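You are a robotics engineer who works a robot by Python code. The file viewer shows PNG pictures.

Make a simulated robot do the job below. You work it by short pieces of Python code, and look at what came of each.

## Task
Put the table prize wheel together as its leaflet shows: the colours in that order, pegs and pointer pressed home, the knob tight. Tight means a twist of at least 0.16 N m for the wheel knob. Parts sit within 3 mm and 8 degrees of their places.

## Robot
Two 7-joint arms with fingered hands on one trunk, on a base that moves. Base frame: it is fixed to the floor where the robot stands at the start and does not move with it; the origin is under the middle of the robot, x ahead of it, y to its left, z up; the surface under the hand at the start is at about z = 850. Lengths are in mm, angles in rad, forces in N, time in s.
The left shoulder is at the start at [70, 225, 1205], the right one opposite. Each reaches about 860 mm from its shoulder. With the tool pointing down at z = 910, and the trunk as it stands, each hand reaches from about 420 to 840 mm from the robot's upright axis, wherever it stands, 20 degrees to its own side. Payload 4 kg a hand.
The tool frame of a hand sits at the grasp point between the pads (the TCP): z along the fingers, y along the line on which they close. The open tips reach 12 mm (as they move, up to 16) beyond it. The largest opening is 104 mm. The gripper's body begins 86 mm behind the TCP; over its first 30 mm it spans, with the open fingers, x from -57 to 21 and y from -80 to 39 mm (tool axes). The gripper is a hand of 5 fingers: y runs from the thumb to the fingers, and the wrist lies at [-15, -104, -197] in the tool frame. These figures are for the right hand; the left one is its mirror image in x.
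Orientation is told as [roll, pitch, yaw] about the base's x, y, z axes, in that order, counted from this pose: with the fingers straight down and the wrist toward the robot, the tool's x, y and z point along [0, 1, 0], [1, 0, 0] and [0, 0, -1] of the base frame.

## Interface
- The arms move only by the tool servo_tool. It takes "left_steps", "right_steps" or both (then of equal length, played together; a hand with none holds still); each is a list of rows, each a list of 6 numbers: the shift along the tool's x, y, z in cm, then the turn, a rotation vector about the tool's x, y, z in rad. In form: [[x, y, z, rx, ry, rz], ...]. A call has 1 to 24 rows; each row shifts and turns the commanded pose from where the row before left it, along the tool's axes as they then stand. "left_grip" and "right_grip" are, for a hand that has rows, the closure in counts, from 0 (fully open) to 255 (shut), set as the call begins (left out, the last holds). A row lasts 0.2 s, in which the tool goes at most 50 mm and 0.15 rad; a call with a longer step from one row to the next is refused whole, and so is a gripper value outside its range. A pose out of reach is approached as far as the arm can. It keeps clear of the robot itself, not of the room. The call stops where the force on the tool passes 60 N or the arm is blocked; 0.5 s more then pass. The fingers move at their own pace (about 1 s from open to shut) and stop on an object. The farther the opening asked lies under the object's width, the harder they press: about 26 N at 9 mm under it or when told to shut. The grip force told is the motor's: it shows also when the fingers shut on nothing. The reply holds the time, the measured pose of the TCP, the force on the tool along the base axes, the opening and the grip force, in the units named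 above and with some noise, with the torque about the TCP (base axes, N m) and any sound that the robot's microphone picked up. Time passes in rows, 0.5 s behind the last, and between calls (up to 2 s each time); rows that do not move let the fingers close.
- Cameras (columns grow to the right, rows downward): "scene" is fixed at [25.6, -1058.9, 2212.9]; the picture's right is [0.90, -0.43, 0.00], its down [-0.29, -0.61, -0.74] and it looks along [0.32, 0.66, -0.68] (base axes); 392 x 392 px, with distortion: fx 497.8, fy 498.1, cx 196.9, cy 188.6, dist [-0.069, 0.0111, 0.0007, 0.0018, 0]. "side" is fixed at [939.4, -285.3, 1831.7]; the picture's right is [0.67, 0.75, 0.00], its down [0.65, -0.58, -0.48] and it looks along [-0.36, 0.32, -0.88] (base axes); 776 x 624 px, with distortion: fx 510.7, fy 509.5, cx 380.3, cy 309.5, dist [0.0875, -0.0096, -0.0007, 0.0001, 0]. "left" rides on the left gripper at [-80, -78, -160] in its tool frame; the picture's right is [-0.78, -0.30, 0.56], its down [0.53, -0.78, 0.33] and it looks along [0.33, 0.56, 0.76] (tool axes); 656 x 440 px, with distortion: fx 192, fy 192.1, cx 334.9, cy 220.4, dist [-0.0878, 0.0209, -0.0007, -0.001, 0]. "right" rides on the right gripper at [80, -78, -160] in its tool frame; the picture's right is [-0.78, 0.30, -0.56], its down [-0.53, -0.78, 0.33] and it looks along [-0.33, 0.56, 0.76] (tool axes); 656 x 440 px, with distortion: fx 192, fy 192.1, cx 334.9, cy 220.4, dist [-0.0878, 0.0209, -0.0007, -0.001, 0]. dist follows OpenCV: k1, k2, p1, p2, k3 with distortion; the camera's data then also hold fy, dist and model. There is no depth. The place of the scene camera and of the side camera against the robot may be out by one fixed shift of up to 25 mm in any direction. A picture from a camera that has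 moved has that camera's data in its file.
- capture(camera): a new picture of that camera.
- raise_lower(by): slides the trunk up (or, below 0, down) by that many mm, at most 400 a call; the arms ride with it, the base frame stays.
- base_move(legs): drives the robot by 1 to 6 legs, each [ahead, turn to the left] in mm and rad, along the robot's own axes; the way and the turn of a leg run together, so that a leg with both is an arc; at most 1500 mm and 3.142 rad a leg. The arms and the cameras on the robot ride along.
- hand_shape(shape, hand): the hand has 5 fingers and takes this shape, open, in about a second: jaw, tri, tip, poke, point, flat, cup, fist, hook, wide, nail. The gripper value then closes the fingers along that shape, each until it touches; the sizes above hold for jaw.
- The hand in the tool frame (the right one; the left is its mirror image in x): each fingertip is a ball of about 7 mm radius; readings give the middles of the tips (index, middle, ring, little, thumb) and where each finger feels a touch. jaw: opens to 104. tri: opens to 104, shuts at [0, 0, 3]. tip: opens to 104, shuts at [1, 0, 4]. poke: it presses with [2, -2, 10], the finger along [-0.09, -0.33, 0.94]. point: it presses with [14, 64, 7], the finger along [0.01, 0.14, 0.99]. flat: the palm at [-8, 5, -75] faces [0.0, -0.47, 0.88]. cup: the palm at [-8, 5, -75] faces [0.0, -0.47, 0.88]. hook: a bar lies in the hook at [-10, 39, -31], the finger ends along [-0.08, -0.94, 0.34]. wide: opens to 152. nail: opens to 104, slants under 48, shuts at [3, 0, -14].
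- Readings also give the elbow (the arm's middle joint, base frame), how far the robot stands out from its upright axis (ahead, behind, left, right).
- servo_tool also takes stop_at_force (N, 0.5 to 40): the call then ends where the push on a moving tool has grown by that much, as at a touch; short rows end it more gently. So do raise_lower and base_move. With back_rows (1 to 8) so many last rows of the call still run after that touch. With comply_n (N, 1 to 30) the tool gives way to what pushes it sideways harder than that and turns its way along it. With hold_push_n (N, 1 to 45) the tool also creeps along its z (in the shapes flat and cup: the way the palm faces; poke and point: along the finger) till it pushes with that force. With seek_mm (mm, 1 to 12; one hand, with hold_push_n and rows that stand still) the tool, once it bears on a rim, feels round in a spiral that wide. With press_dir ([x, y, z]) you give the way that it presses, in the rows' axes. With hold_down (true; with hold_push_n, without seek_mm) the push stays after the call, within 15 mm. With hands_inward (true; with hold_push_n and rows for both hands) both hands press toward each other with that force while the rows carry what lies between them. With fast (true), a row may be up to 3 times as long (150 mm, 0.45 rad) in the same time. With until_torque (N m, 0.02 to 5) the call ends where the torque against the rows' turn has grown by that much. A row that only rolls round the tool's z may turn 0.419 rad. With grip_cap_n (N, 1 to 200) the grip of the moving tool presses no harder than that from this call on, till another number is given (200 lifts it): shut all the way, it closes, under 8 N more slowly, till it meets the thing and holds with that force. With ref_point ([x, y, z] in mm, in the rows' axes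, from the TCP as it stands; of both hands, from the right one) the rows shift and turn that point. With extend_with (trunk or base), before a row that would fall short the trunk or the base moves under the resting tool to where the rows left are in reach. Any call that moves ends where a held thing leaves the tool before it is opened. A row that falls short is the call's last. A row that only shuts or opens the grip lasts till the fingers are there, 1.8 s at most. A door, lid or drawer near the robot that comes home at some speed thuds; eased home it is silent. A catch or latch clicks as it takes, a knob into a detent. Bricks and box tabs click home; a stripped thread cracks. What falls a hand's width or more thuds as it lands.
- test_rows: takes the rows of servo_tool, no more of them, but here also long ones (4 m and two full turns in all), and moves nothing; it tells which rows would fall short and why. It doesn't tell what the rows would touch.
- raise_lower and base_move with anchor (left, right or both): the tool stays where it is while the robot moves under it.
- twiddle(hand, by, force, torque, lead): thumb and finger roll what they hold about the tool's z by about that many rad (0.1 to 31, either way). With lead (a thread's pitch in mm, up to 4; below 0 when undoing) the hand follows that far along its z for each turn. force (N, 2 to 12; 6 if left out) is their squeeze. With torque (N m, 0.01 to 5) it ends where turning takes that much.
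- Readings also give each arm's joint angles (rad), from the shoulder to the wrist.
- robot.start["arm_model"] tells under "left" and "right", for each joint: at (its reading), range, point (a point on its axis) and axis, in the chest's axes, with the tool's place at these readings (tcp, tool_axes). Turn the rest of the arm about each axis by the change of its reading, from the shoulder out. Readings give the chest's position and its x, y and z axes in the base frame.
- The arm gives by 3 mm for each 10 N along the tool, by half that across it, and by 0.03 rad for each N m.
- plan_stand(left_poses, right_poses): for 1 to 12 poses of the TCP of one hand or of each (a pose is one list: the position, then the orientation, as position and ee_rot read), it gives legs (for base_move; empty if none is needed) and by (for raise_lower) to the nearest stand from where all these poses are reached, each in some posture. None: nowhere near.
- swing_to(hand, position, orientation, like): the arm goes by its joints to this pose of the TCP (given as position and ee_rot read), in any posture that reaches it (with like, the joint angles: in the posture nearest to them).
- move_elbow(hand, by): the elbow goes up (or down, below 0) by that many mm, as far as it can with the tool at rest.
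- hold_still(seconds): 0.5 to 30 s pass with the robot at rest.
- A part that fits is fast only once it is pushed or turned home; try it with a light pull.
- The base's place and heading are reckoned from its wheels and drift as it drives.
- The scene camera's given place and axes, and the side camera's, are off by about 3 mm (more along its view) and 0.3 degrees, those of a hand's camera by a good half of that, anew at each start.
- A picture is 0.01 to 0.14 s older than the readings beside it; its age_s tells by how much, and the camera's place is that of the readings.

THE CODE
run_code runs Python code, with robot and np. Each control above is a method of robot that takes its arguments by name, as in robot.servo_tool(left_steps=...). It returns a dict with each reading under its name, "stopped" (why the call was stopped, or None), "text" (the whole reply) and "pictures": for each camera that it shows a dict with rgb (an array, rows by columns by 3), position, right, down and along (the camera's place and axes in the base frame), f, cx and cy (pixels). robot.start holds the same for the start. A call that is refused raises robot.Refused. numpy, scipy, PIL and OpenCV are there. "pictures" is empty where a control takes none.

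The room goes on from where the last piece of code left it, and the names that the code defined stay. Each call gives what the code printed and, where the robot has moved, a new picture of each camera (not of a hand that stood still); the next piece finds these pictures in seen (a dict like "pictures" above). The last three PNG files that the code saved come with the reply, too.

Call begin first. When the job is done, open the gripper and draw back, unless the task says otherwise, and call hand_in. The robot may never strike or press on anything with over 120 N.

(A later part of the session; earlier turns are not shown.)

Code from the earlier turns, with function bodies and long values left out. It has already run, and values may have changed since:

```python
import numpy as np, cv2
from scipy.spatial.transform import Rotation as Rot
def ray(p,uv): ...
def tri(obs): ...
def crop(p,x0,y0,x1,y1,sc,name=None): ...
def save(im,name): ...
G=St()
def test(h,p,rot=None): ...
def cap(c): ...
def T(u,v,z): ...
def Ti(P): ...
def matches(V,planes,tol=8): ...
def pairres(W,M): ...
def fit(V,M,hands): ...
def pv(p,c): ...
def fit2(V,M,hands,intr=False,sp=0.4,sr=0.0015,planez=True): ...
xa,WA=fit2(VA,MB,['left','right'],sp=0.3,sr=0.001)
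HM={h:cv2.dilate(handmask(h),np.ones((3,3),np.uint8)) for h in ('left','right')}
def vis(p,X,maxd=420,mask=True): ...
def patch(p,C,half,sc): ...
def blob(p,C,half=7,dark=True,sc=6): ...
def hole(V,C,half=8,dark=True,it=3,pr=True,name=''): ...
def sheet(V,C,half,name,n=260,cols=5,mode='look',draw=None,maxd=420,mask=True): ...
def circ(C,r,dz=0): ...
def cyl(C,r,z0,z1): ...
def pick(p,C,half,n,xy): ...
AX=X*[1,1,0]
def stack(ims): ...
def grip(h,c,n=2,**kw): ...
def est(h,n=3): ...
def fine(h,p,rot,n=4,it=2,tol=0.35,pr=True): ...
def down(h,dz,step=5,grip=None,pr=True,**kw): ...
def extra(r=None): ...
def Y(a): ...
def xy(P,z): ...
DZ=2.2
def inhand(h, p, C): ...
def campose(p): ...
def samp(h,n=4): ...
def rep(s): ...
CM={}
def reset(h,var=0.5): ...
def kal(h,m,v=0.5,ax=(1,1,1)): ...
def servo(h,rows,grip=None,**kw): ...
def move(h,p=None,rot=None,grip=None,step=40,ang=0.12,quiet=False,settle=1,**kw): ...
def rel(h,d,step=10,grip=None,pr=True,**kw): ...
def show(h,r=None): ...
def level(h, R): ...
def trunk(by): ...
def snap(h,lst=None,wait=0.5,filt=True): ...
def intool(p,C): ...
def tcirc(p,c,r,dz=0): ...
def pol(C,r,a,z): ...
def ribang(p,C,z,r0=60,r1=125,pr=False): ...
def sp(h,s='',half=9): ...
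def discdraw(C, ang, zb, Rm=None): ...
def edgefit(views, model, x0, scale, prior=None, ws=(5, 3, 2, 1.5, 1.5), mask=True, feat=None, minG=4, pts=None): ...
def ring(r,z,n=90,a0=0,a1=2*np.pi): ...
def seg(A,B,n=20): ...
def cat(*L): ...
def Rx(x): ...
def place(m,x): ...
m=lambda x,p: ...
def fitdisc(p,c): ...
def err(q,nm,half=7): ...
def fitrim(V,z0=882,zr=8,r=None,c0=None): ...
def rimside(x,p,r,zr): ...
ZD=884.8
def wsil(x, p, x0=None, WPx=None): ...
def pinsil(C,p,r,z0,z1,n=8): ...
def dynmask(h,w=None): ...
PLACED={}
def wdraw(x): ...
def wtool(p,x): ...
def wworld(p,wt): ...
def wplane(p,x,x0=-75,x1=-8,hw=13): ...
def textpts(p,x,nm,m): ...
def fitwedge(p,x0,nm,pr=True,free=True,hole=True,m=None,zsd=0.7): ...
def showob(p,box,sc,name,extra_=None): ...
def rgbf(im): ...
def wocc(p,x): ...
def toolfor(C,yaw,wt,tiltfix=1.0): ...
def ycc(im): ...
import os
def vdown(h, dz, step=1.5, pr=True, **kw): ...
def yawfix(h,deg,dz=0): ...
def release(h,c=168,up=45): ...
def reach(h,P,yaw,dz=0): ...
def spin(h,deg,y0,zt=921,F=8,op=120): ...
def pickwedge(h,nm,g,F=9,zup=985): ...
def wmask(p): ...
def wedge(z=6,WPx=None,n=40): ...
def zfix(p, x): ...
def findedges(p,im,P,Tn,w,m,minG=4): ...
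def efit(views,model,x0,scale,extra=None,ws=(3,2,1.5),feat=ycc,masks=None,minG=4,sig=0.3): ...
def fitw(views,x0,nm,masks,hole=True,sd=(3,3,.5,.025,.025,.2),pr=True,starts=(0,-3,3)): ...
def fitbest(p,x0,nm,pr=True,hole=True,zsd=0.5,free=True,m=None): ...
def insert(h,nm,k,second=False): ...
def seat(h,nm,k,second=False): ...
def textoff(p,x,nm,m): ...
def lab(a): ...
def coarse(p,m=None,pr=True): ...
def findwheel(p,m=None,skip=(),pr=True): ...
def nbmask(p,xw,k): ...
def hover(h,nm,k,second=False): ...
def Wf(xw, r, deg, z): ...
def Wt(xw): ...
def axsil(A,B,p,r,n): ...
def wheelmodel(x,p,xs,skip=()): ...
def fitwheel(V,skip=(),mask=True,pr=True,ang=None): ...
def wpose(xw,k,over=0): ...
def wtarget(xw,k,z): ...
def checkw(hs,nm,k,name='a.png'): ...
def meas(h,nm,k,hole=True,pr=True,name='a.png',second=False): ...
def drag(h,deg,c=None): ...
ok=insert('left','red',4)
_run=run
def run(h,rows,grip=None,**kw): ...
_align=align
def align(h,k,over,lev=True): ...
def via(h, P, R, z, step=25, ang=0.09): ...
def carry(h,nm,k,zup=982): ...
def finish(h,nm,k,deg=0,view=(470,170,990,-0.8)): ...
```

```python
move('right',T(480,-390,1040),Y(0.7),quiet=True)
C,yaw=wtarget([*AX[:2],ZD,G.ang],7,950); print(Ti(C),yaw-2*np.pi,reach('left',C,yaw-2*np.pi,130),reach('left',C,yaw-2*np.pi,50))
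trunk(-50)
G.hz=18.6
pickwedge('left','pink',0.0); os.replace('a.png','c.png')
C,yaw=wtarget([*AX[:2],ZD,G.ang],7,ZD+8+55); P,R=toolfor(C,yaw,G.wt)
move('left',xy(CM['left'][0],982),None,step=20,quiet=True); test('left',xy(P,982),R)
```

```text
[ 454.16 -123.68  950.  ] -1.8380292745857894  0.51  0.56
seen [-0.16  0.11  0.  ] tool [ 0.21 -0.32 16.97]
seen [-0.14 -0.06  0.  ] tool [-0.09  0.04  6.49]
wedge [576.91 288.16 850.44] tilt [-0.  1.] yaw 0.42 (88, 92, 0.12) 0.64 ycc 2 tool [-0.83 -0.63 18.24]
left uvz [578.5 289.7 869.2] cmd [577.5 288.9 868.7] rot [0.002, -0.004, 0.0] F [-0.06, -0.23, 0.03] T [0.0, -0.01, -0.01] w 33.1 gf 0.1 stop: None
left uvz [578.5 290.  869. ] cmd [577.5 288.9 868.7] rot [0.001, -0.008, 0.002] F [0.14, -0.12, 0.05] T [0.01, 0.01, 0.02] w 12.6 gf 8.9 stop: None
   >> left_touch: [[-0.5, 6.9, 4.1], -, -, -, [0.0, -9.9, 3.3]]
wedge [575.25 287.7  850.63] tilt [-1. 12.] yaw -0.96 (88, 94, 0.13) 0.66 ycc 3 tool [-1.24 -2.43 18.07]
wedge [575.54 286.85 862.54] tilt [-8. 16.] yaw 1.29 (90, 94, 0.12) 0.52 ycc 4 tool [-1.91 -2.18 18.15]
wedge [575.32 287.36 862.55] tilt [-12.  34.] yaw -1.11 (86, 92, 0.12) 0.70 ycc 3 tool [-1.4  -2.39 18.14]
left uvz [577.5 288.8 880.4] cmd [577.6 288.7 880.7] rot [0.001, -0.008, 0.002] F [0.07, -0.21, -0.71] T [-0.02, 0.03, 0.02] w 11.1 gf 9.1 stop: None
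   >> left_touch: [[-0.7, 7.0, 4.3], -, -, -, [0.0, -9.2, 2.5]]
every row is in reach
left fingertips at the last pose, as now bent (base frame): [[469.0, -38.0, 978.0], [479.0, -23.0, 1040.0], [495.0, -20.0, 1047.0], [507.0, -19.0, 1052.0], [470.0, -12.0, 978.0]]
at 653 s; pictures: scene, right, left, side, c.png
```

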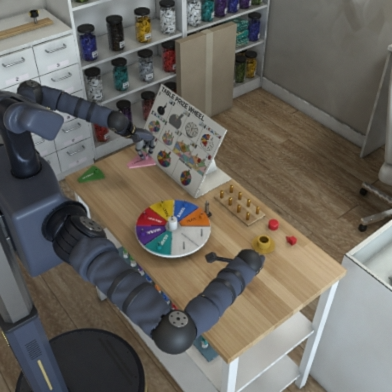

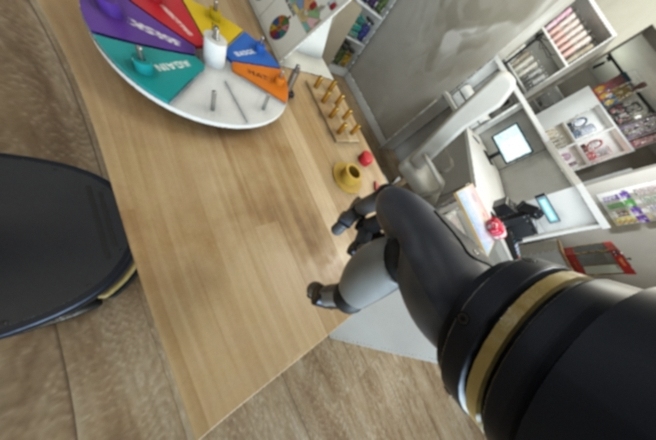

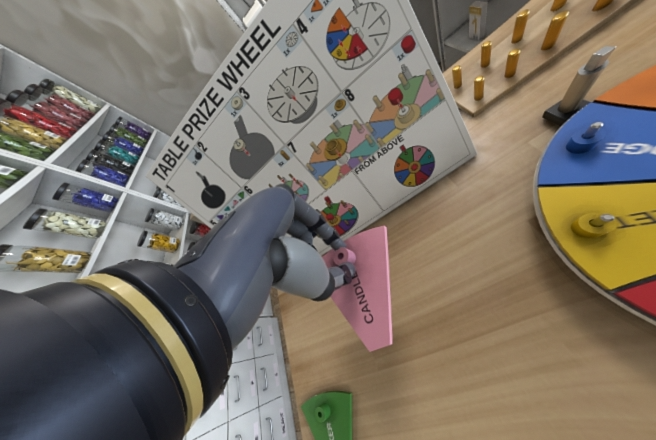

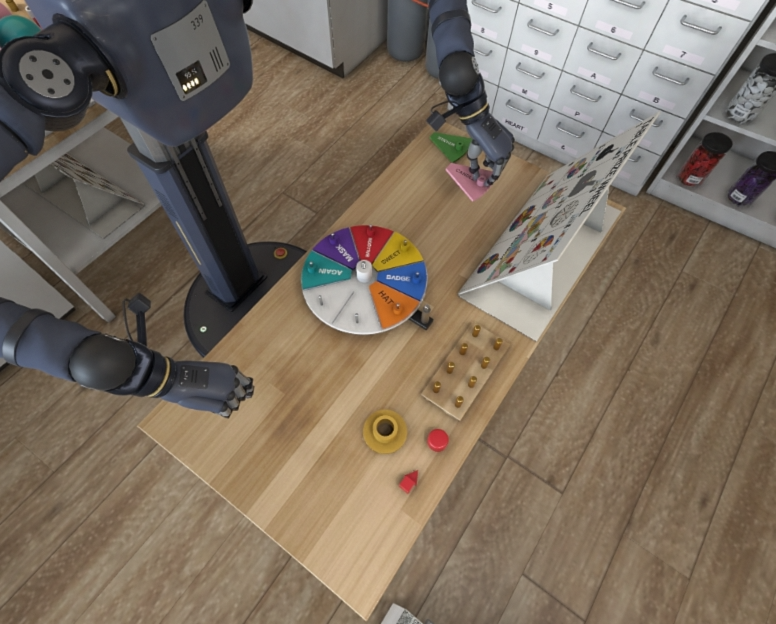

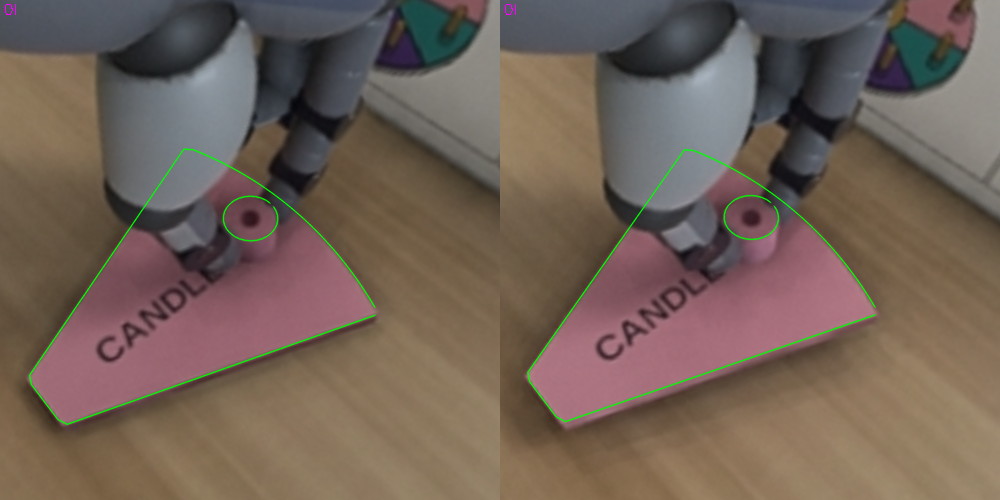

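```python
G.hz=18.3
carry('left','pink',7); meas('left','pink',7); hover('left','pink',7); finish('left','pink',7,25,view=(520,-10,1000,-0.2))
```

```text
left uvz [ 454.2 -127.5  965.4] cmd [ 454.7 -126.4  965.8] rot [0.006, -0.043, -1.82] F [-0.4, -0.4, -0.8] T [-0.04, 0.01, -0.02] w 11.1 gf 9.2 stop: None
   >> left_touch: [[-0.4, 6.9, 4.7], -, -, -, [-1.0, -10.0, 3.2]]
wheel [484.09 -13.89 885.94] ang -60.32 tilt [1. 4.] (109, 110, 0.24) 12
wedge [ 452.98 -124.92  947.07] tilt [-16.   6.] yaw -105.38 (93, 93, 0.12) 0.41 ycc 3 tool [-1.71 -2.2  18.67]
  off uv [-1.6  -2.74] dyaw -0.07 over disc 53.2
wheel [483.9  -14.42 885.11] ang -60.25 tilt [-2.  2.] (100, 105, 0.28) 12
wedge [ 454.59 -122.3   930.85] tilt [-7. -5.] yaw -102.89 (95, 95, 0.12) 0.28 ycc 3 tool [-2.25 -2.12 18.65]
  off uv [0.1  0.33] dyaw 2.36 over disc 37.6
left uvz [ 456.6 -124.5  933.4] cmd [ 456.2 -124.4  933.1] rot [0.014, -0.026, -1.818] F [-0.4, -0.3, -0.7] T [0.01, -0.01, -0.02] w 11.1 gf 8.7 stop: None
   >> left_touch: [[-1.3, 7.3, 4.4], -, -, -, [-1.0, -9.6, 2.8]]
wheel [482.33 -14.44 885.31] ang -60.11 tilt [-4.  4.] (97, 101, 0.24) 12
wedge [ 452.63 -121.97  914.78] tilt [-1. -5.] yaw -103.80 (85, 95, 0.14) 0.85 rgbf 3 tool [-2.12 -2.27 18.32]
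  off uv [-0.59  0.69] dyaw 1.32 over disc 21.0
left uvz [ 455.7 -123.8  918.7] cmd [ 454.6 -124.2  919.2] rot [0.013, -0.024, -1.82] F [0.1, -0.2, -0.6] T [0.01, -0.02, 0.0] w 11.1 gf 8.9 stop: None
   >> left_touch: [[-0.8, 6.9, 4.7], -, -, -, [-1.7, -9.8, 3.2]]
wheel [483.32 -14.69 886.04] ang -60.02 tilt [2. 4.] (89, 99, 0.21) 12
wedge [ 453.66 -122.11  900.57] tilt [  1. -12.] yaw -104.29 (54, 54, 0.12) 0.39 ycc 3 tool [-2.16 -2.16 18.54]
  off uv [-0.64  0.99] dyaw 0.73 over disc 6.7
  off uv [-0.67  0.79] dyaw 0.19 over disc 6.6
left uvz [ 457.2 -125.4  910.8] cmd [ 455.1 -124.4  910.8] rot [0.011, -0.024, -1.829] F [-0.2, 0.3, 2.1] T [0.04, 0.01, 0.01] w 11.1 gf 9.2 stop: stopped in row 9 (left hand): the force on the tool changed by as much as was asked; the commanded pose now lies on the row's line, as far along as the tool got
   >> left_touch: [[-1.0, 7.1, 3.9], -, -, -, [-1.5, -10.6, 4.5]]
wheel [482.82 -14.51 884.77] ang -59.99 tilt [7. 4.] (91, 97, 0.25) 12
wedge [ 453.54 -122.33  891.85] tilt [ 13. -11.] yaw -105.35 (53, 54, 0.13) 0.56 ycc 3 tool [-2.34 -2.3  18.44]
  off uv [-0.28  0.62] dyaw -0.35 over disc -0.1
left uvz [ 457.2 -125.4  910.8] cmd [ 455.1 -124.7  910.4] rot [0.011, -0.024, -1.829] F [-0.03, 0.59, 1.78] T [0.01, 0.01, 0.03] w 11.1 gf 9.0 stop: None
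   >> left_touch: [[-1.2, 6.7, 3.8], -, -, -, [-1.3, -11.4, 4.7]]
left uvz [ 505.8 -124.8  912. ] cmd [ 504.9 -125.7  911.3] rot [0.013, -0.028, -1.395] F [-0.09, -0.76, 1.35] T [0.01, 0.02, -0.02] w 11.1 gf 8.7 stop: None
   >> left_touch: [[-1.0, 6.4, 3.6], -, -, -, [-0.8, -9.6, 4.0]]
coarse -34.5
wheel [483.67 -14.92 885.17] ang -34.86 tilt [ 1. -0.] (187, 197, 0.22) 21
wheel [484.12 -15.71 884.04] ang -34.41 tilt [ 1. -1.] (162, 180, 0.08) 5
   text offsets [[-0.6, 0.5], [-0.5, 0.3], [-0.9, 0.3]]
wheel [483.96 -15.18 885.22] ang -34.60 tilt [5. 3.] (188, 197, 0.18) 21
   text offsets [[-0.4, 0.2], [-0.3, 0.1], [-0.4, 0.0], [-0.4, -0.0]]
at 682 s; pictures: scene, left, side, a.png, b.png
```

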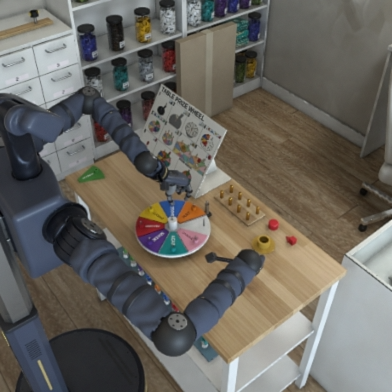

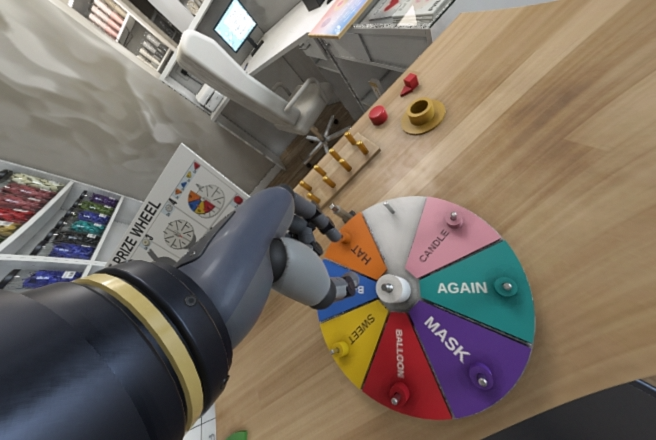

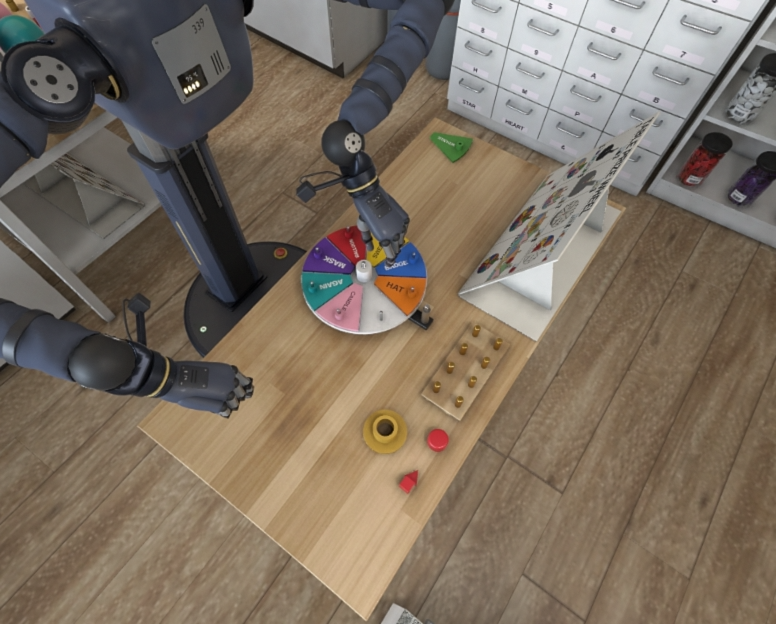

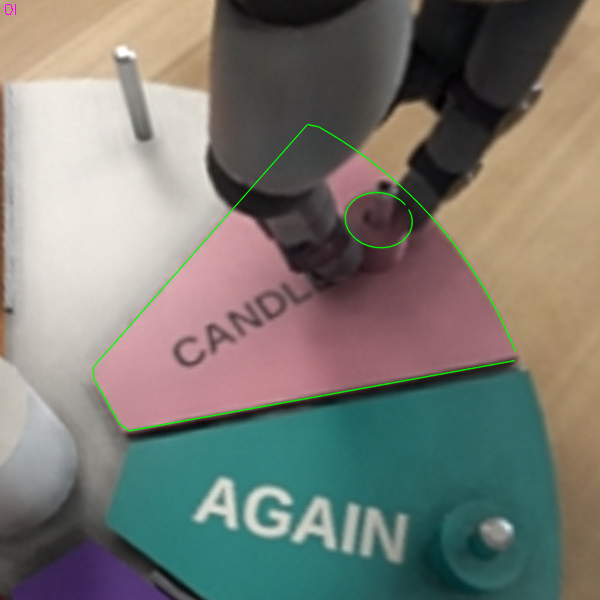

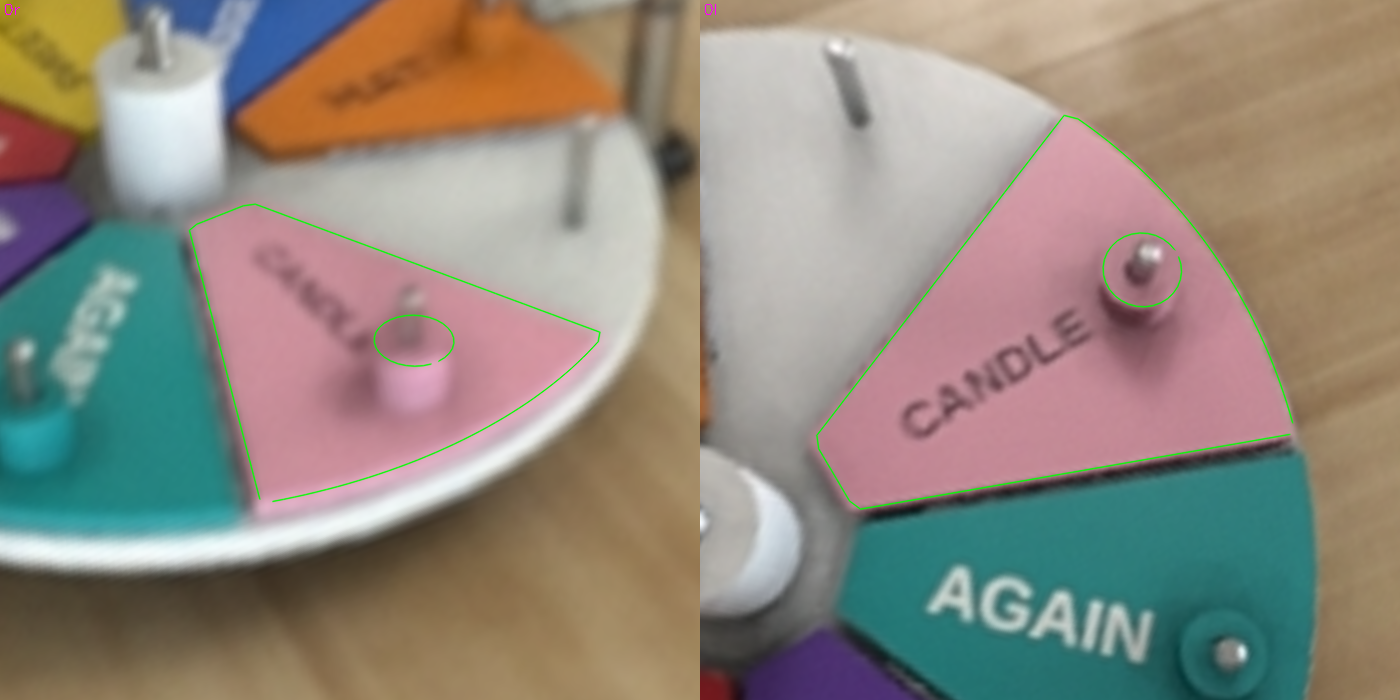

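```python
G.hz=18.6
move('left',T(480,250,990),Y(0),quiet=True)
pickwedge('left','green',0.0); os.replace('a.png','c.png')
carry('left','green',0); meas('left','green',0); hover('left','green',0); finish('left','green',0,0,view=(560,10,1000,-0.2))
```

```text
seen [ 1.27 -0.52 -0.  ] tool [-0.7   1.52 16.7 ]
seen [ 1.22 -0.47 -0.  ] tool [-0.34  0.48  5.97]
wedge [431.11 459.1  850.18] tilt [-0.  1.] yaw 0.52 (89, 92, 0.12) 0.48 ycc 2 tool [-0.59 -0.05 18.47]
left uvz [429.6 459.6 869. ] cmd [431.2 459.7 868.7] rot [0.0, 0.003, -0.003] F [-0.24, 0.1, 0.09] T [0.02, -0.03, -0.01] w 38.1 gf 0.2 stop: None
left uvz [429.7 459.7 869.1] cmd [431.2 459.7 868.7] rot [0.0, 0.001, -0.003] F [0.39, 0.01, 0.06] T [0.02, -0.02, 0.02] w 12.0 gf 8.7 stop: None
   >> left_touch: [[-1.0, 6.8, 4.2], -, -, -, [0.7, -9.9, 2.2]]
wedge [429.46 458.84 850.13] tilt [-4. 18.] yaw -0.33 (93, 93, 0.13) 0.39 ycc 3 tool [-0.82 -1.73 18.58]
wedge [429.02 458.94 862.01] tilt [-3. 31.] yaw -0.31 (94, 94, 0.12) 0.37 ycc 3 tool [-0.8  -2.05 18.63]
wedge [428.96 459.03 861.87] tilt [-2. 32.] yaw -0.29 (94, 94, 0.12) 0.33 ycc 3 tool [-0.75 -2.05 18.71]
left uvz [430.8 459.7 880.8] cmd [431.  459.8 880.6] rot [0.0, 0.001, -0.003] F [-0.36, -0.16, -0.3] T [-0.02, 0.01, -0.03] w 11.8 gf 9.2 stop: None
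   >> left_touch: [[-0.9, 7.0, 4.2], -, -, -, [-0.5, -8.4, 3.7]]
left uvz [577.9 -78.7 965.3] cmd [577.9 -79.1 966. ] rot [-0.003, -0.036, -0.599] F [0.6, 0.1, -1.1] T [-0.01, 0.0, 0.0] w 11.8 gf 9.0 stop: None
   >> left_touch: [[-0.6, 7.3, 4.0], -, -, -, [0.9, -8.6, 2.9]]
wheel [483.55 -14.44 885.17] ang -34.65 tilt [-1.  2.] (100, 103, 0.17) 11
wedge [576.41 -79.33 946.98] tilt [ 1. -2.] yaw -34.77 (92, 92, 0.13) 0.49 ycc 2 tool [-0.62 -1.92 18.9 ]
  off uv [ 0.47 -1.1 ] dyaw -0.12 over disc 54.0
wheel [482.92 -15.48 885.09] ang -34.48 tilt [0. 6.] (92, 96, 0.19) 12
wedge [575.47 -78.11 929.6 ] tilt [7. 7.] yaw -34.51 (89, 89, 0.13) 0.40 ycc 3 tool [-0.68 -1.92 18.9 ]
  off uv [-0.2   0.95] dyaw -0.03 over disc 37.2
wheel [483.2  -14.79 885.41] ang -34.61 tilt [1. 4.] (92, 95, 0.17) 13
wedge [575.74 -79.07 928.23] tilt [ 6. -2.] yaw -34.63 (90, 90, 0.13) 0.38 ycc 3 tool [-0.67 -1.94 18.87]
  off uv [ 0.06 -0.47] dyaw -0.02 over disc 35.3
left uvz [577.3 -79.5 932.7] cmd [577.2 -79.2 932.9] rot [-0.003, -0.036, -0.601] F [-0.3, -0.1, -1.3] T [-0.02, 0.01, 0.0] w 11.7 gf 9.3 stop: None
   >> left_touch: [[-0.8, 6.8, 4.1], -, -, -, [0.4, -9.5, 2.4]]
wheel [483.13 -15.11 885.24] ang -34.34 tilt [1. 5.] (89, 91, 0.19) 14
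wedge [575.56 -79.   914.05] tilt [11.  6.] yaw -34.68 (86, 86, 0.13) 0.38 ycc 3 tool [-0.69 -2.22 18.78]
  off uv [-0.35 -0.55] dyaw -0.35 over disc 21.4
left uvz [578.3 -79.1 917.3] cmd [577.3 -79.3 918.4] rot [-0.001, -0.036, -0.601] F [-0.3, 0.9, -0.2] T [0.04, 0.0, 0.0] w 11.7 gf 9.0 stop: None
   >> left_touch: [[-0.9, 6.5, 4.1], -, -, -, [0.2, -9.7, 2.7]]
wheel [483.3  -15.28 885.32] ang -34.39 tilt [2. 5.] (83, 88, 0.19) 14
wedge [575.51 -78.94 899.73] tilt [18.  5.] yaw -34.76 (36, 36, 0.12) 0.31 ycc 3 tool [-0.75 -2.31 18.66]
  off uv [-0.45 -0.25] dyaw -0.38 over disc 7.0
left uvz [577.8 -79.5 912.9] cmd [577.3 -79.2 912.9] rot [-0.003, -0.034, -0.599] F [-0.2, -0.8, 0.9] T [0.02, 0.04, -0.01] w 11.7 gf 9.1 stop: stopped in row 9 (left hand): the force on the tool changed by as much as was asked; the commanded pose now lies on the row's line, as far along as the tool got
   >> left_touch: [[-0.9, 6.7, 4.3], -, -, -, [-1.6, -9.9, 3.8]]
wheel [483.09 -15.26 885.56] ang -34.44 tilt [5. 9.] (80, 87, 0.17) 14
wedge [575.42 -79.15 895.12] tilt [16. 22.] yaw -31.85 (42, 42, 0.23) 0.74 ycc 4 tool [-0.87 -2.23 18.61]
  off uv [-0.27 -0.37] dyaw 2.60 over disc 2.7
left uvz [577.8 -79.6 913. ] cmd [577.2 -79.3 913.8] rot [-0.001, -0.034, -0.599] F [-0.34, -0.03, 0.78] T [-0.02, 0.01, 0.0] w 11.7 gf 9.1 stop: None
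   >> left_touch: [[-1.1, 7.1, 3.4], -, -, -, [-1.7, -10.6, 4.7]]
NOT SEATED
at 718 s; pictures: scene, left, side, c.png, a.png
```

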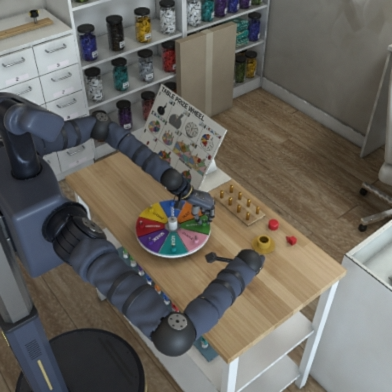

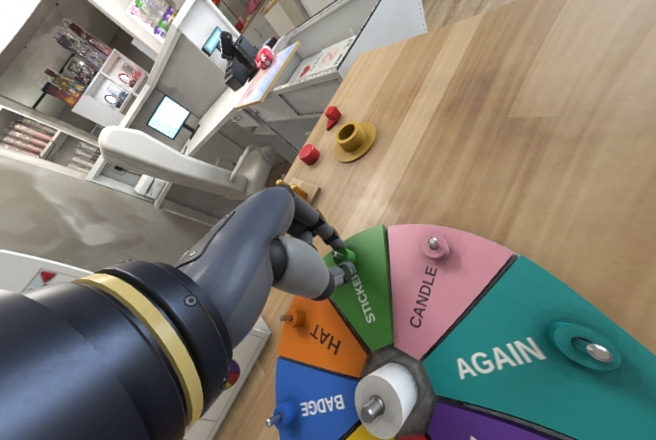

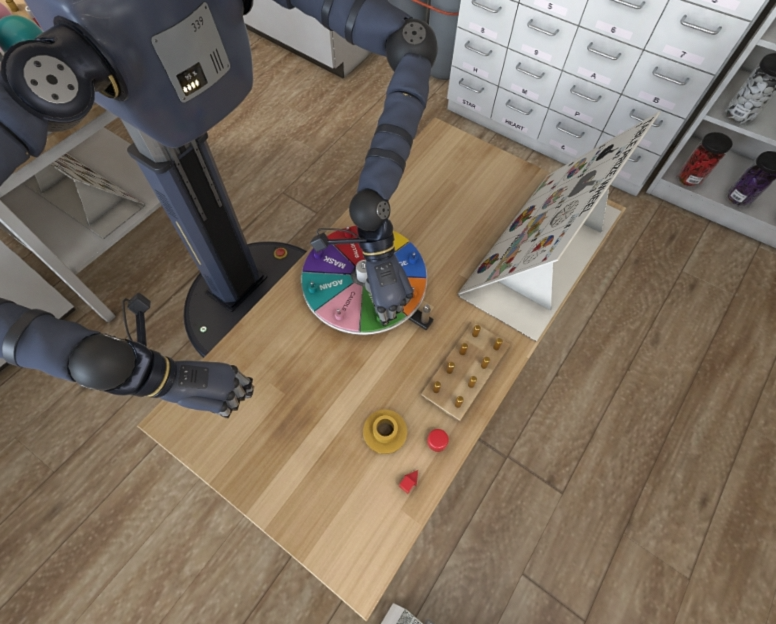

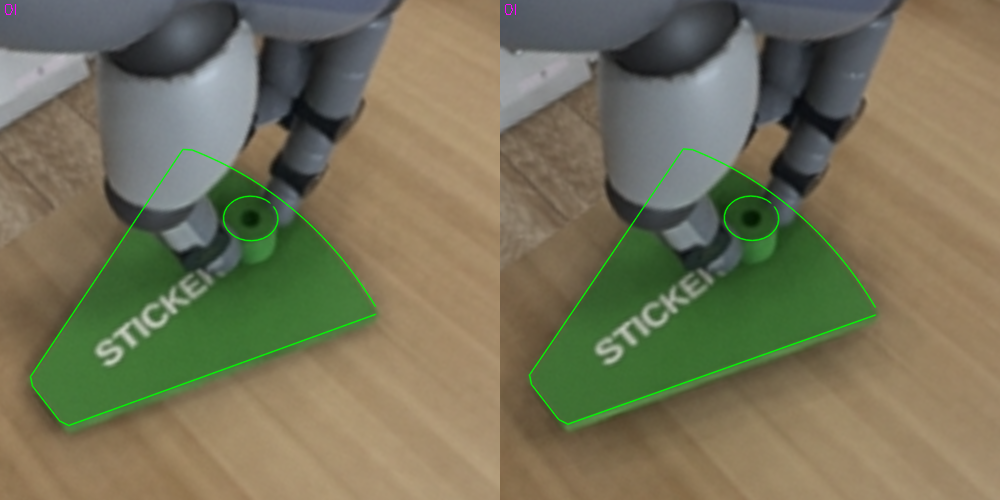

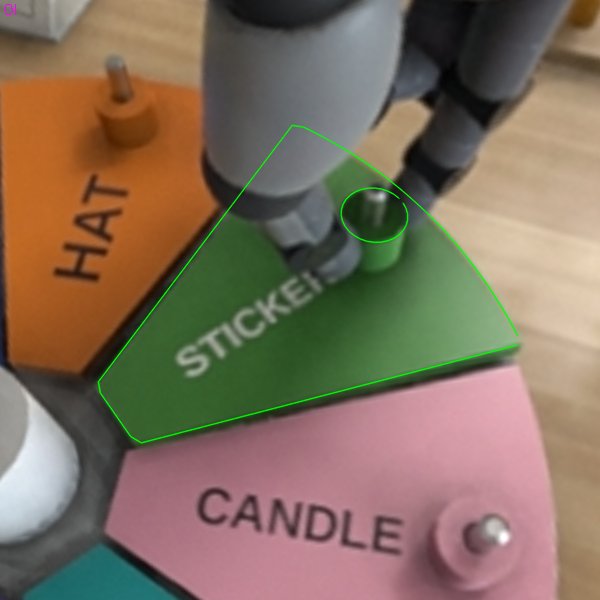

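```python
yawfix('left',-2.4); meas('left','green',0,hole=False)
for i in range(3):
    if G.off[2]>1.0:
        if abs(G.off[1])>0.7: yawfix('left',-G.off[1])
        vdown('left',3.5,0.7,stop_at_force=2.5); meas('left','green',0,hole=False)
show('left')
```

```text
wheel [483.22 -15.18 885.91] ang -34.42 tilt [5. 5.] (82, 87, 0.18) 14
wedge [575.46 -79.32 894.75] tilt [12. 23.] yaw -35.42 (28, 28, 0.06) 0.20 ycc 3 tool [-0.9  -2.25 18.66]
  off uv [-0.36 -0.66] dyaw -1.00 over disc 1.6
left uvz [577.6 -79.3 911.7] cmd [577.4 -79.3 911.7] rot [-0.009, -0.038, -0.62] F [-0.6, 0.1, 0.7] T [0.02, 0.02, 0.01] w 13.4 gf 9.4 stop: stopped in row 5 (left hand): the force on the tool changed by as much as was asked; the commanded pose now lies on the row's line, as far along as the tool got
   >> left_touch: [[-1.2, 6.6, 4.3], -, -, -, [0.0, -9.9, 4.2]]
wheel [483.69 -15.14 885.67] ang -34.38 tilt [4. 9.] (81, 88, 0.19) 14
wedge [575.35 -79.36 893.34] tilt [12. 25.] yaw -35.72 (28, 28, 0.12) 0.36 ycc 3 tool [-0.83 -2.38 18.48]
  off uv [-1.   -0.82] dyaw -1.35 over disc 0.7
left uvz [578.  -79.8 911.1] cmd [577.3 -79.5 911.9] rot [-0.009, -0.038, -0.622] F [0.31, -0.16, 0.71] T [0.01, 0.02, 0.04] w 13.4 gf 8.9 stop: None
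   >> left_touch: [[-1.1, 7.3, 4.2], -, -, -, [-0.4, -9.6, 3.2]]
at 722 s; pictures: scene, side, a.png
```

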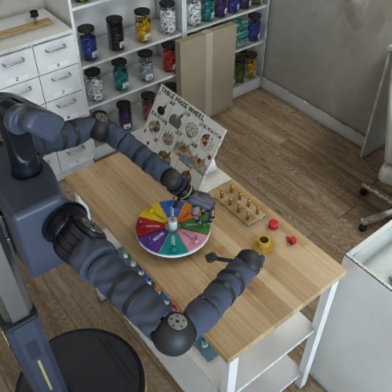

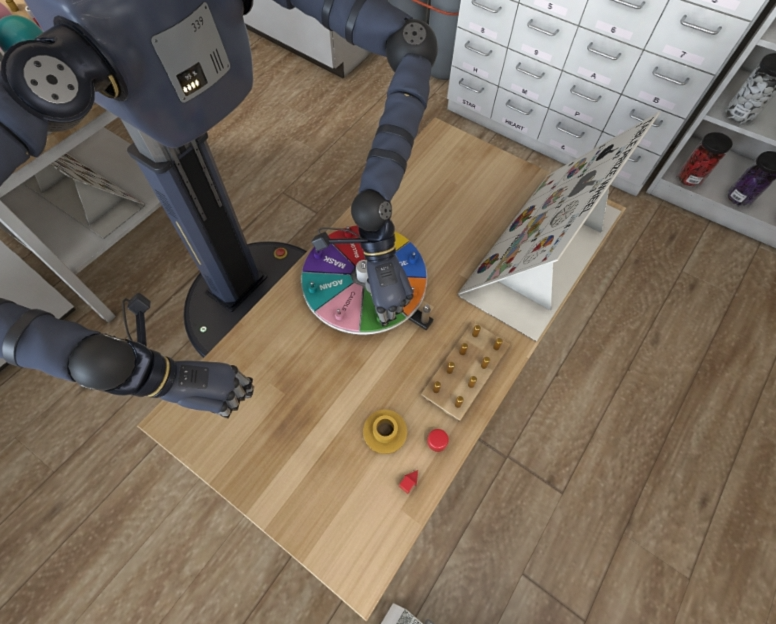

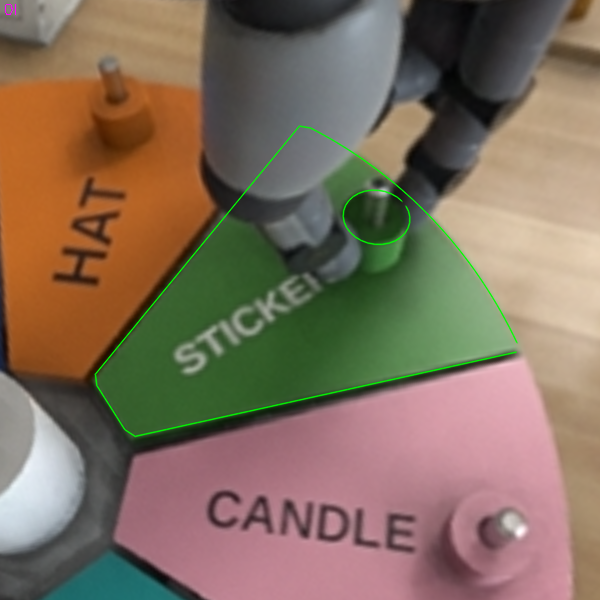

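```python
release('left'); PLACED[0]='green'; vdown('left',-25,10,pr=False)
VW=[]
for pos,ya in [((560,10,1000),-0.2),((640,60,990),0.9),((500,170,970),-0.8),((520,-30,1000),-1.6),((450,30,1000),0.1)]:
    move('left',T(*pos),Y(ya),quiet=True); snap('left',VW)
move('left',T(500,300,1000),Y(-0.3),quiet=True)
for pos,ya in [((500,-200,980),0.7),((650,-170,980),-0.2)]:
    move('right',T(*pos),Y(ya),quiet=True); snap('right',VW)
XW=[fitwheel([q]) for q in VW]
def wedgereport(VW,XW):
    for k,nm in sorted(PLACED.items()):
        obs={}
        for q,xw in zip(VW,XW):
            x=wpose(xw,k)
            if not vis(q,x[:3]+Rx(x)@[-40,0,6],400,False): continue
            for L,uv in textpts(q,x,nm,HM[q['hand']]):
                R=Rx(x); obs.setdefault(L[0],[]).append((R.T@(q['position']-x[:3]),R.T@ray(q,uv)))
        out=[]
        for a,o in sorted(obs.items()):
            if len(o)<3: continue
            A=sum(np.eye(3)-np.outer(v,v) for c,v in o); b=sum((np.eye(3)-np.outer(v,v))@c for c,v in o); out.append(((np.linalg.solve(A,b)-[a,0,6]).round(1).tolist(),len(o)))
        print(nm,out)
wedgereport(VW,XW)
im,_=patch(VW[0],xy(AX,899),150,2.5); im2=sheet([VW[6]],xy(AX,899),150,None,n=750,mask=False); save(np.hstack([im,im2]),'a.png')
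```

```text
wheel [483.41 -15.42 885.07] ang -34.77 tilt [0. 1.] (144, 152, 0.28) 28
wheel [483.57 -15.75 885.09] ang -34.57 tilt [ 4. -2.] (72, 78, 0.18) 14
wheel [483.62 -15.35 885.38] ang -34.73 tilt [-0. -1.] (205, 212, 0.17) 29
wheel [484.32 -14.26 884.78] ang -34.64 tilt [ 1. -2.] (168, 175, 0.26) 27
wheel [483.09 -15.12 884.77] ang -34.62 tilt [0. 4.] (140, 150, 0.17) 30
wheel [484.62 -15.47 883.99] ang -34.58 tilt [ 2. -2.] (192, 209, 0.3) 30
wheel [483.18 -16.01 885.  ] ang -34.59 tilt [3. 8.] (62, 77, 0.33) 10
green [([0.6, 0.6, 0.2], 7), ([0.5, 0.3, 0.2], 7), ([0.5, 0.1, 0.2], 7), ([0.5, -0.1, 0.3], 7)]
orange [([-0.1, 0.7, 0.1], 7), ([-0.1, 0.6, 0.1], 6), ([-0.1, 0.5, 0.1], 6), ([-0.0, 0.5, 0.2], 6)]
blue [([-0.2, 0.2, 0.2], 5), ([-0.2, 0.1, 0.2], 5)]
yellow [([0.1, 0.1, 0.3], 6), ([0.1, 0.1, 0.3], 6), ([0.1, 0.1, 0.3], 6), ([0.0, 0.1, 0.3], 6)]
red [([-0.3, -0.2, 0.4], 5), ([-0.3, -0.3, 0.5], 5), ([-0.4, -0.3, 0.5], 5), ([-0.4, -0.4, 0.5], 5)]
purple [([0.0, -0.2, 0.5], 5), ([-0.0, -0.3, 0.5], 5), ([-0.1, -0.4, 0.5], 5), ([-0.1, -0.5, 0.6], 5)]
teal [([0.3, 0.4, 0.4], 5), ([0.3, 0.4, 0.4], 5), ([0.3, 0.3, 0.4], 5), ([0.2, 0.3, 0.4], 5)]
pink [([-0.1, -0.4, 0.4], 4), ([-0.2, -0.3, 0.2], 5), ([-0.2, -0.2, 0.2], 6), ([-0.2, -0.1, 0.2], 6)]
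Traceback (most recent call last):
  File "code75", line 24, in <module>
    im,_=patch(VW[0],xy(AX,899),150,2.5); im2=sheet([VW[6]],xy(AX,899),150,None,n=750,mask=False); save(np.hstack([im,im2]),'a.png')
                                              ~~~~~^^^^^^^^^^^^^^^^^^^^^^^^^^^^^^^^^^^^^^^^^^^^^^
  File "code13", line 55, in sheet
    while len(ims)%cols: ims.append(np.zeros((n,n,3),np.uint8))
          ~~~~~~~~^~~~~
ZeroDivisionError: integer modulo by zero
at 749 s; pictures: scene, right, left, side
```

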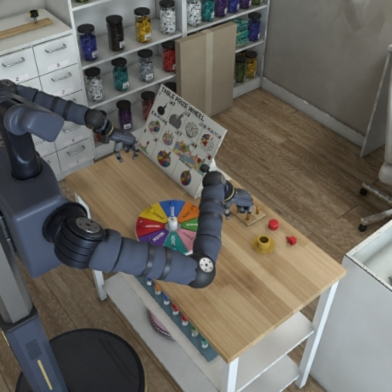

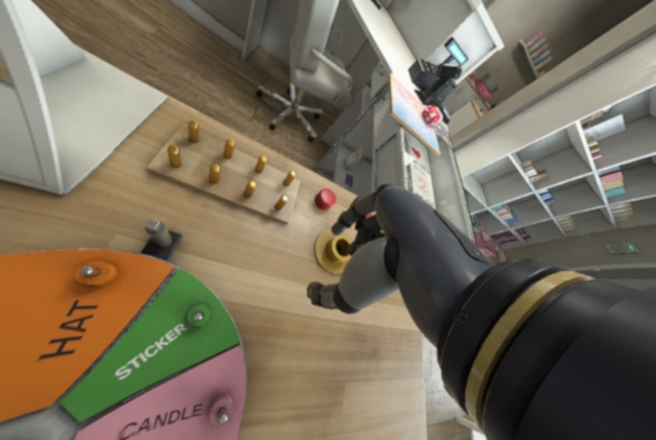

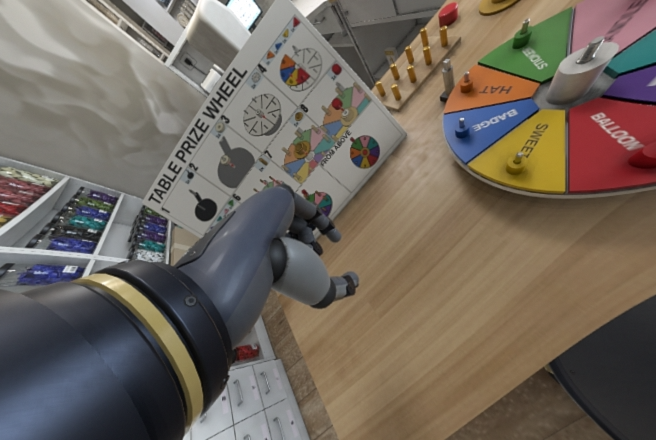

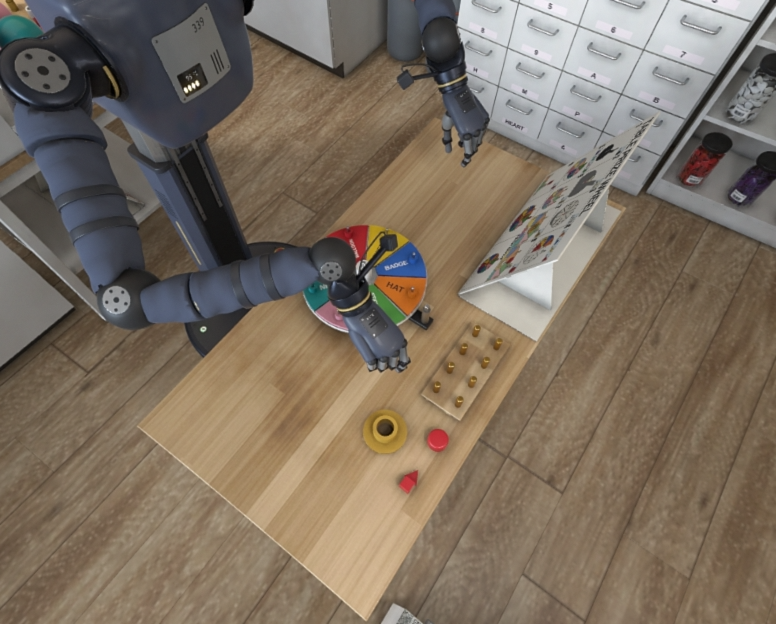

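```python
def pegsil(B,A,p,r,nb=10,top=True,bot=True,rt=1.0):
    # outline of a peg with foot B and top A as seen from p
    ax=(A-B)/np.linalg.norm(A-B); s=np.cross(ax,A-p['position']); s/=np.linalg.norm(s); f=np.cross(s,ax); f*=np.sign(f@(A-p['position']))
    L=[seg(B+ax+s*r,A-2*ax+s*r,nb),seg(B+ax-s*r,A-2*ax-s*r,nb)]
    a=np.linspace(-1.0,1.0,9)[:,None]
    if top: L.append((A-ax*0.3*rt+(r-0.3*rt)*(np.cos(a)*f+np.sin(a)*s),-np.sin(a)*f+np.cos(a)*s))
    if bot: L.append((B+r*(-np.cos(a)*f+np.sin(a)*s),np.sin(a)*f+np.cos(a)*s))
    return cat(*L)
X,res=tri([pick(WA[k],T(775,-92,870+DZ),55,330,xy_) for k,xy_ in [(9,(141,186)),(10,(103,193)),(16,(62,158)),(17,(129,226)),(18,(153,224)),(19,(131,188))]]); print(Ti(X),res)
X2,res=tri([pick(WA[k],T(775,-92,870+DZ),55,330,xy_) for k,xy_ in [(9,(254,69)),(10,(285,98)),(16,(295,167)),(17,(267,73)),(18,(248,54)),(19,(265,73))]]); print(Ti(X2),res)
a,b=Ti(X),Ti(X2); PG={}
VP=WA+VW
for i in range(2):
    for j in range(4):
        u=(a[0],b[0])[i]; v=a[1]+(b[1]-a[1])*(j-2); C=T(u,v,875)
        V=[q for q in VP if vis(q,C,390) and vis(q,C+[0,0,20],390)]
        y=efit(V,lambda y,q,xs:pegsil(np.r_[y[:2],y[2]],np.r_[y[:2],y[3]],q,y[4]),[*C[:2],859,a[2],6],[1]*5,None,(4,3,2,1.5),ycc,[HM[q['hand']] for q in V])
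        PG[i,j]=y; print(i,j,len(V),Ti(y[:3]),y[3:],G.fit)
y=PG[0,2]; sheet(VP,np.r_[y[:2],875],25,'a.png',n=260,draw=cyl(y,y[4],y[2],y[3]),maxd=390)
```

```text
[746.8  -76.78 888.66] [2.5, 8.7, 0.9, 1.8, 2.5, 2.8]
[ 797.83 -129.7   886.97] [2.1, 8.7, 2.7, 1.4, 1.2, 2.4]
0 0 5 [743.53  22.37 864.7 ] [892.75   5.5 ] (166, 190, 0.27)
0 1 9 [743.9  -28.3  859.34] [892.5    6.23] (341, 342, 0.14)
0 2 9 [744.42 -78.26 859.28] [890.87   6.18] (340, 342, 0.13)
0 3 6 [ 744.86 -128.32  859.46] [889.37   6.2 ] (227, 228, 0.2)
1 0 6 [796.09  26.92 859.63] [888.05   6.31] (124, 228, 0.45)
1 1 6 [793.97 -27.88 859.3 ] [892.44   6.17] (228, 228, 0.14)
1 2 6 [794.38 -77.9  859.25] [891.4    6.15] (228, 228, 0.13)
1 3 7 [ 794.5  -127.81  859.78] [891.86   6.15] (266, 266, 0.21)
at 749 s; pictures: a.png
```

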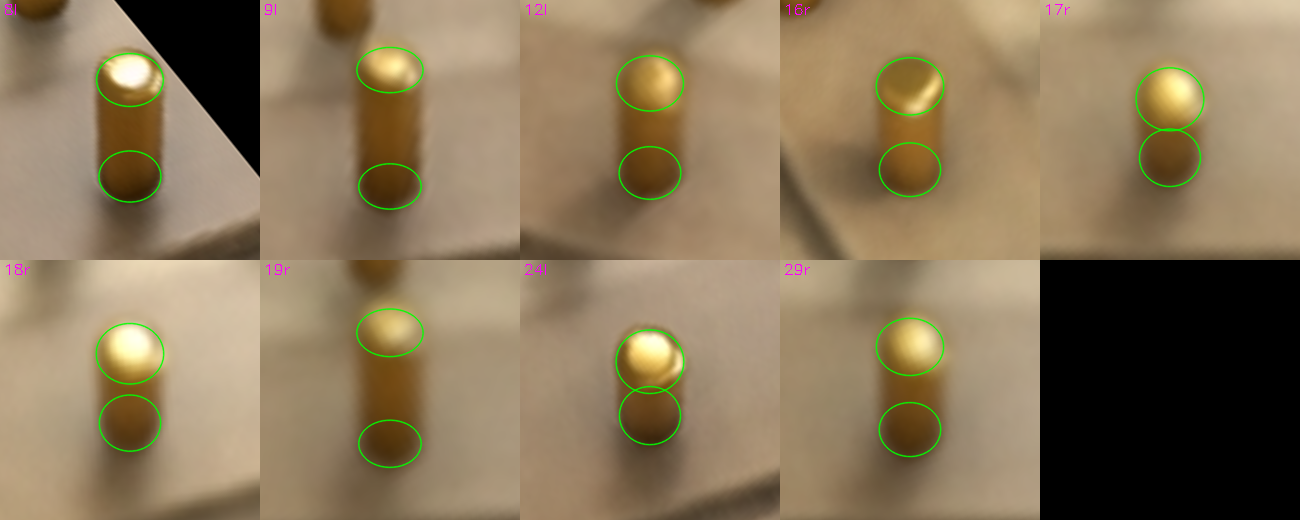

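```python
move('right',T(500,-330,1000),Y(0.3),quiet=True)
move('left',T(400,60,1000),Y(-0.5),quiet=True); pa=snap('left')
move('left',T(370,-10,980),Y(0.0),quiet=True); pb=snap('left')
move('left',T(470,200,1000),Y(-0.5),quiet=True)
save(np.vstack([crop(pa,300,0,656,440,2),]),'a.png'); crop(pb,250,200,656,440,3,'b.png')
crop(seen['scene'],0,180,300,392,4,'c.png'); print(G.r['stands out'])
```

```text
[552.0, 270.0, 586.0, 615.0]
at 757 s; pictures: scene, right, left, side, a.png, b.png, c.png
```

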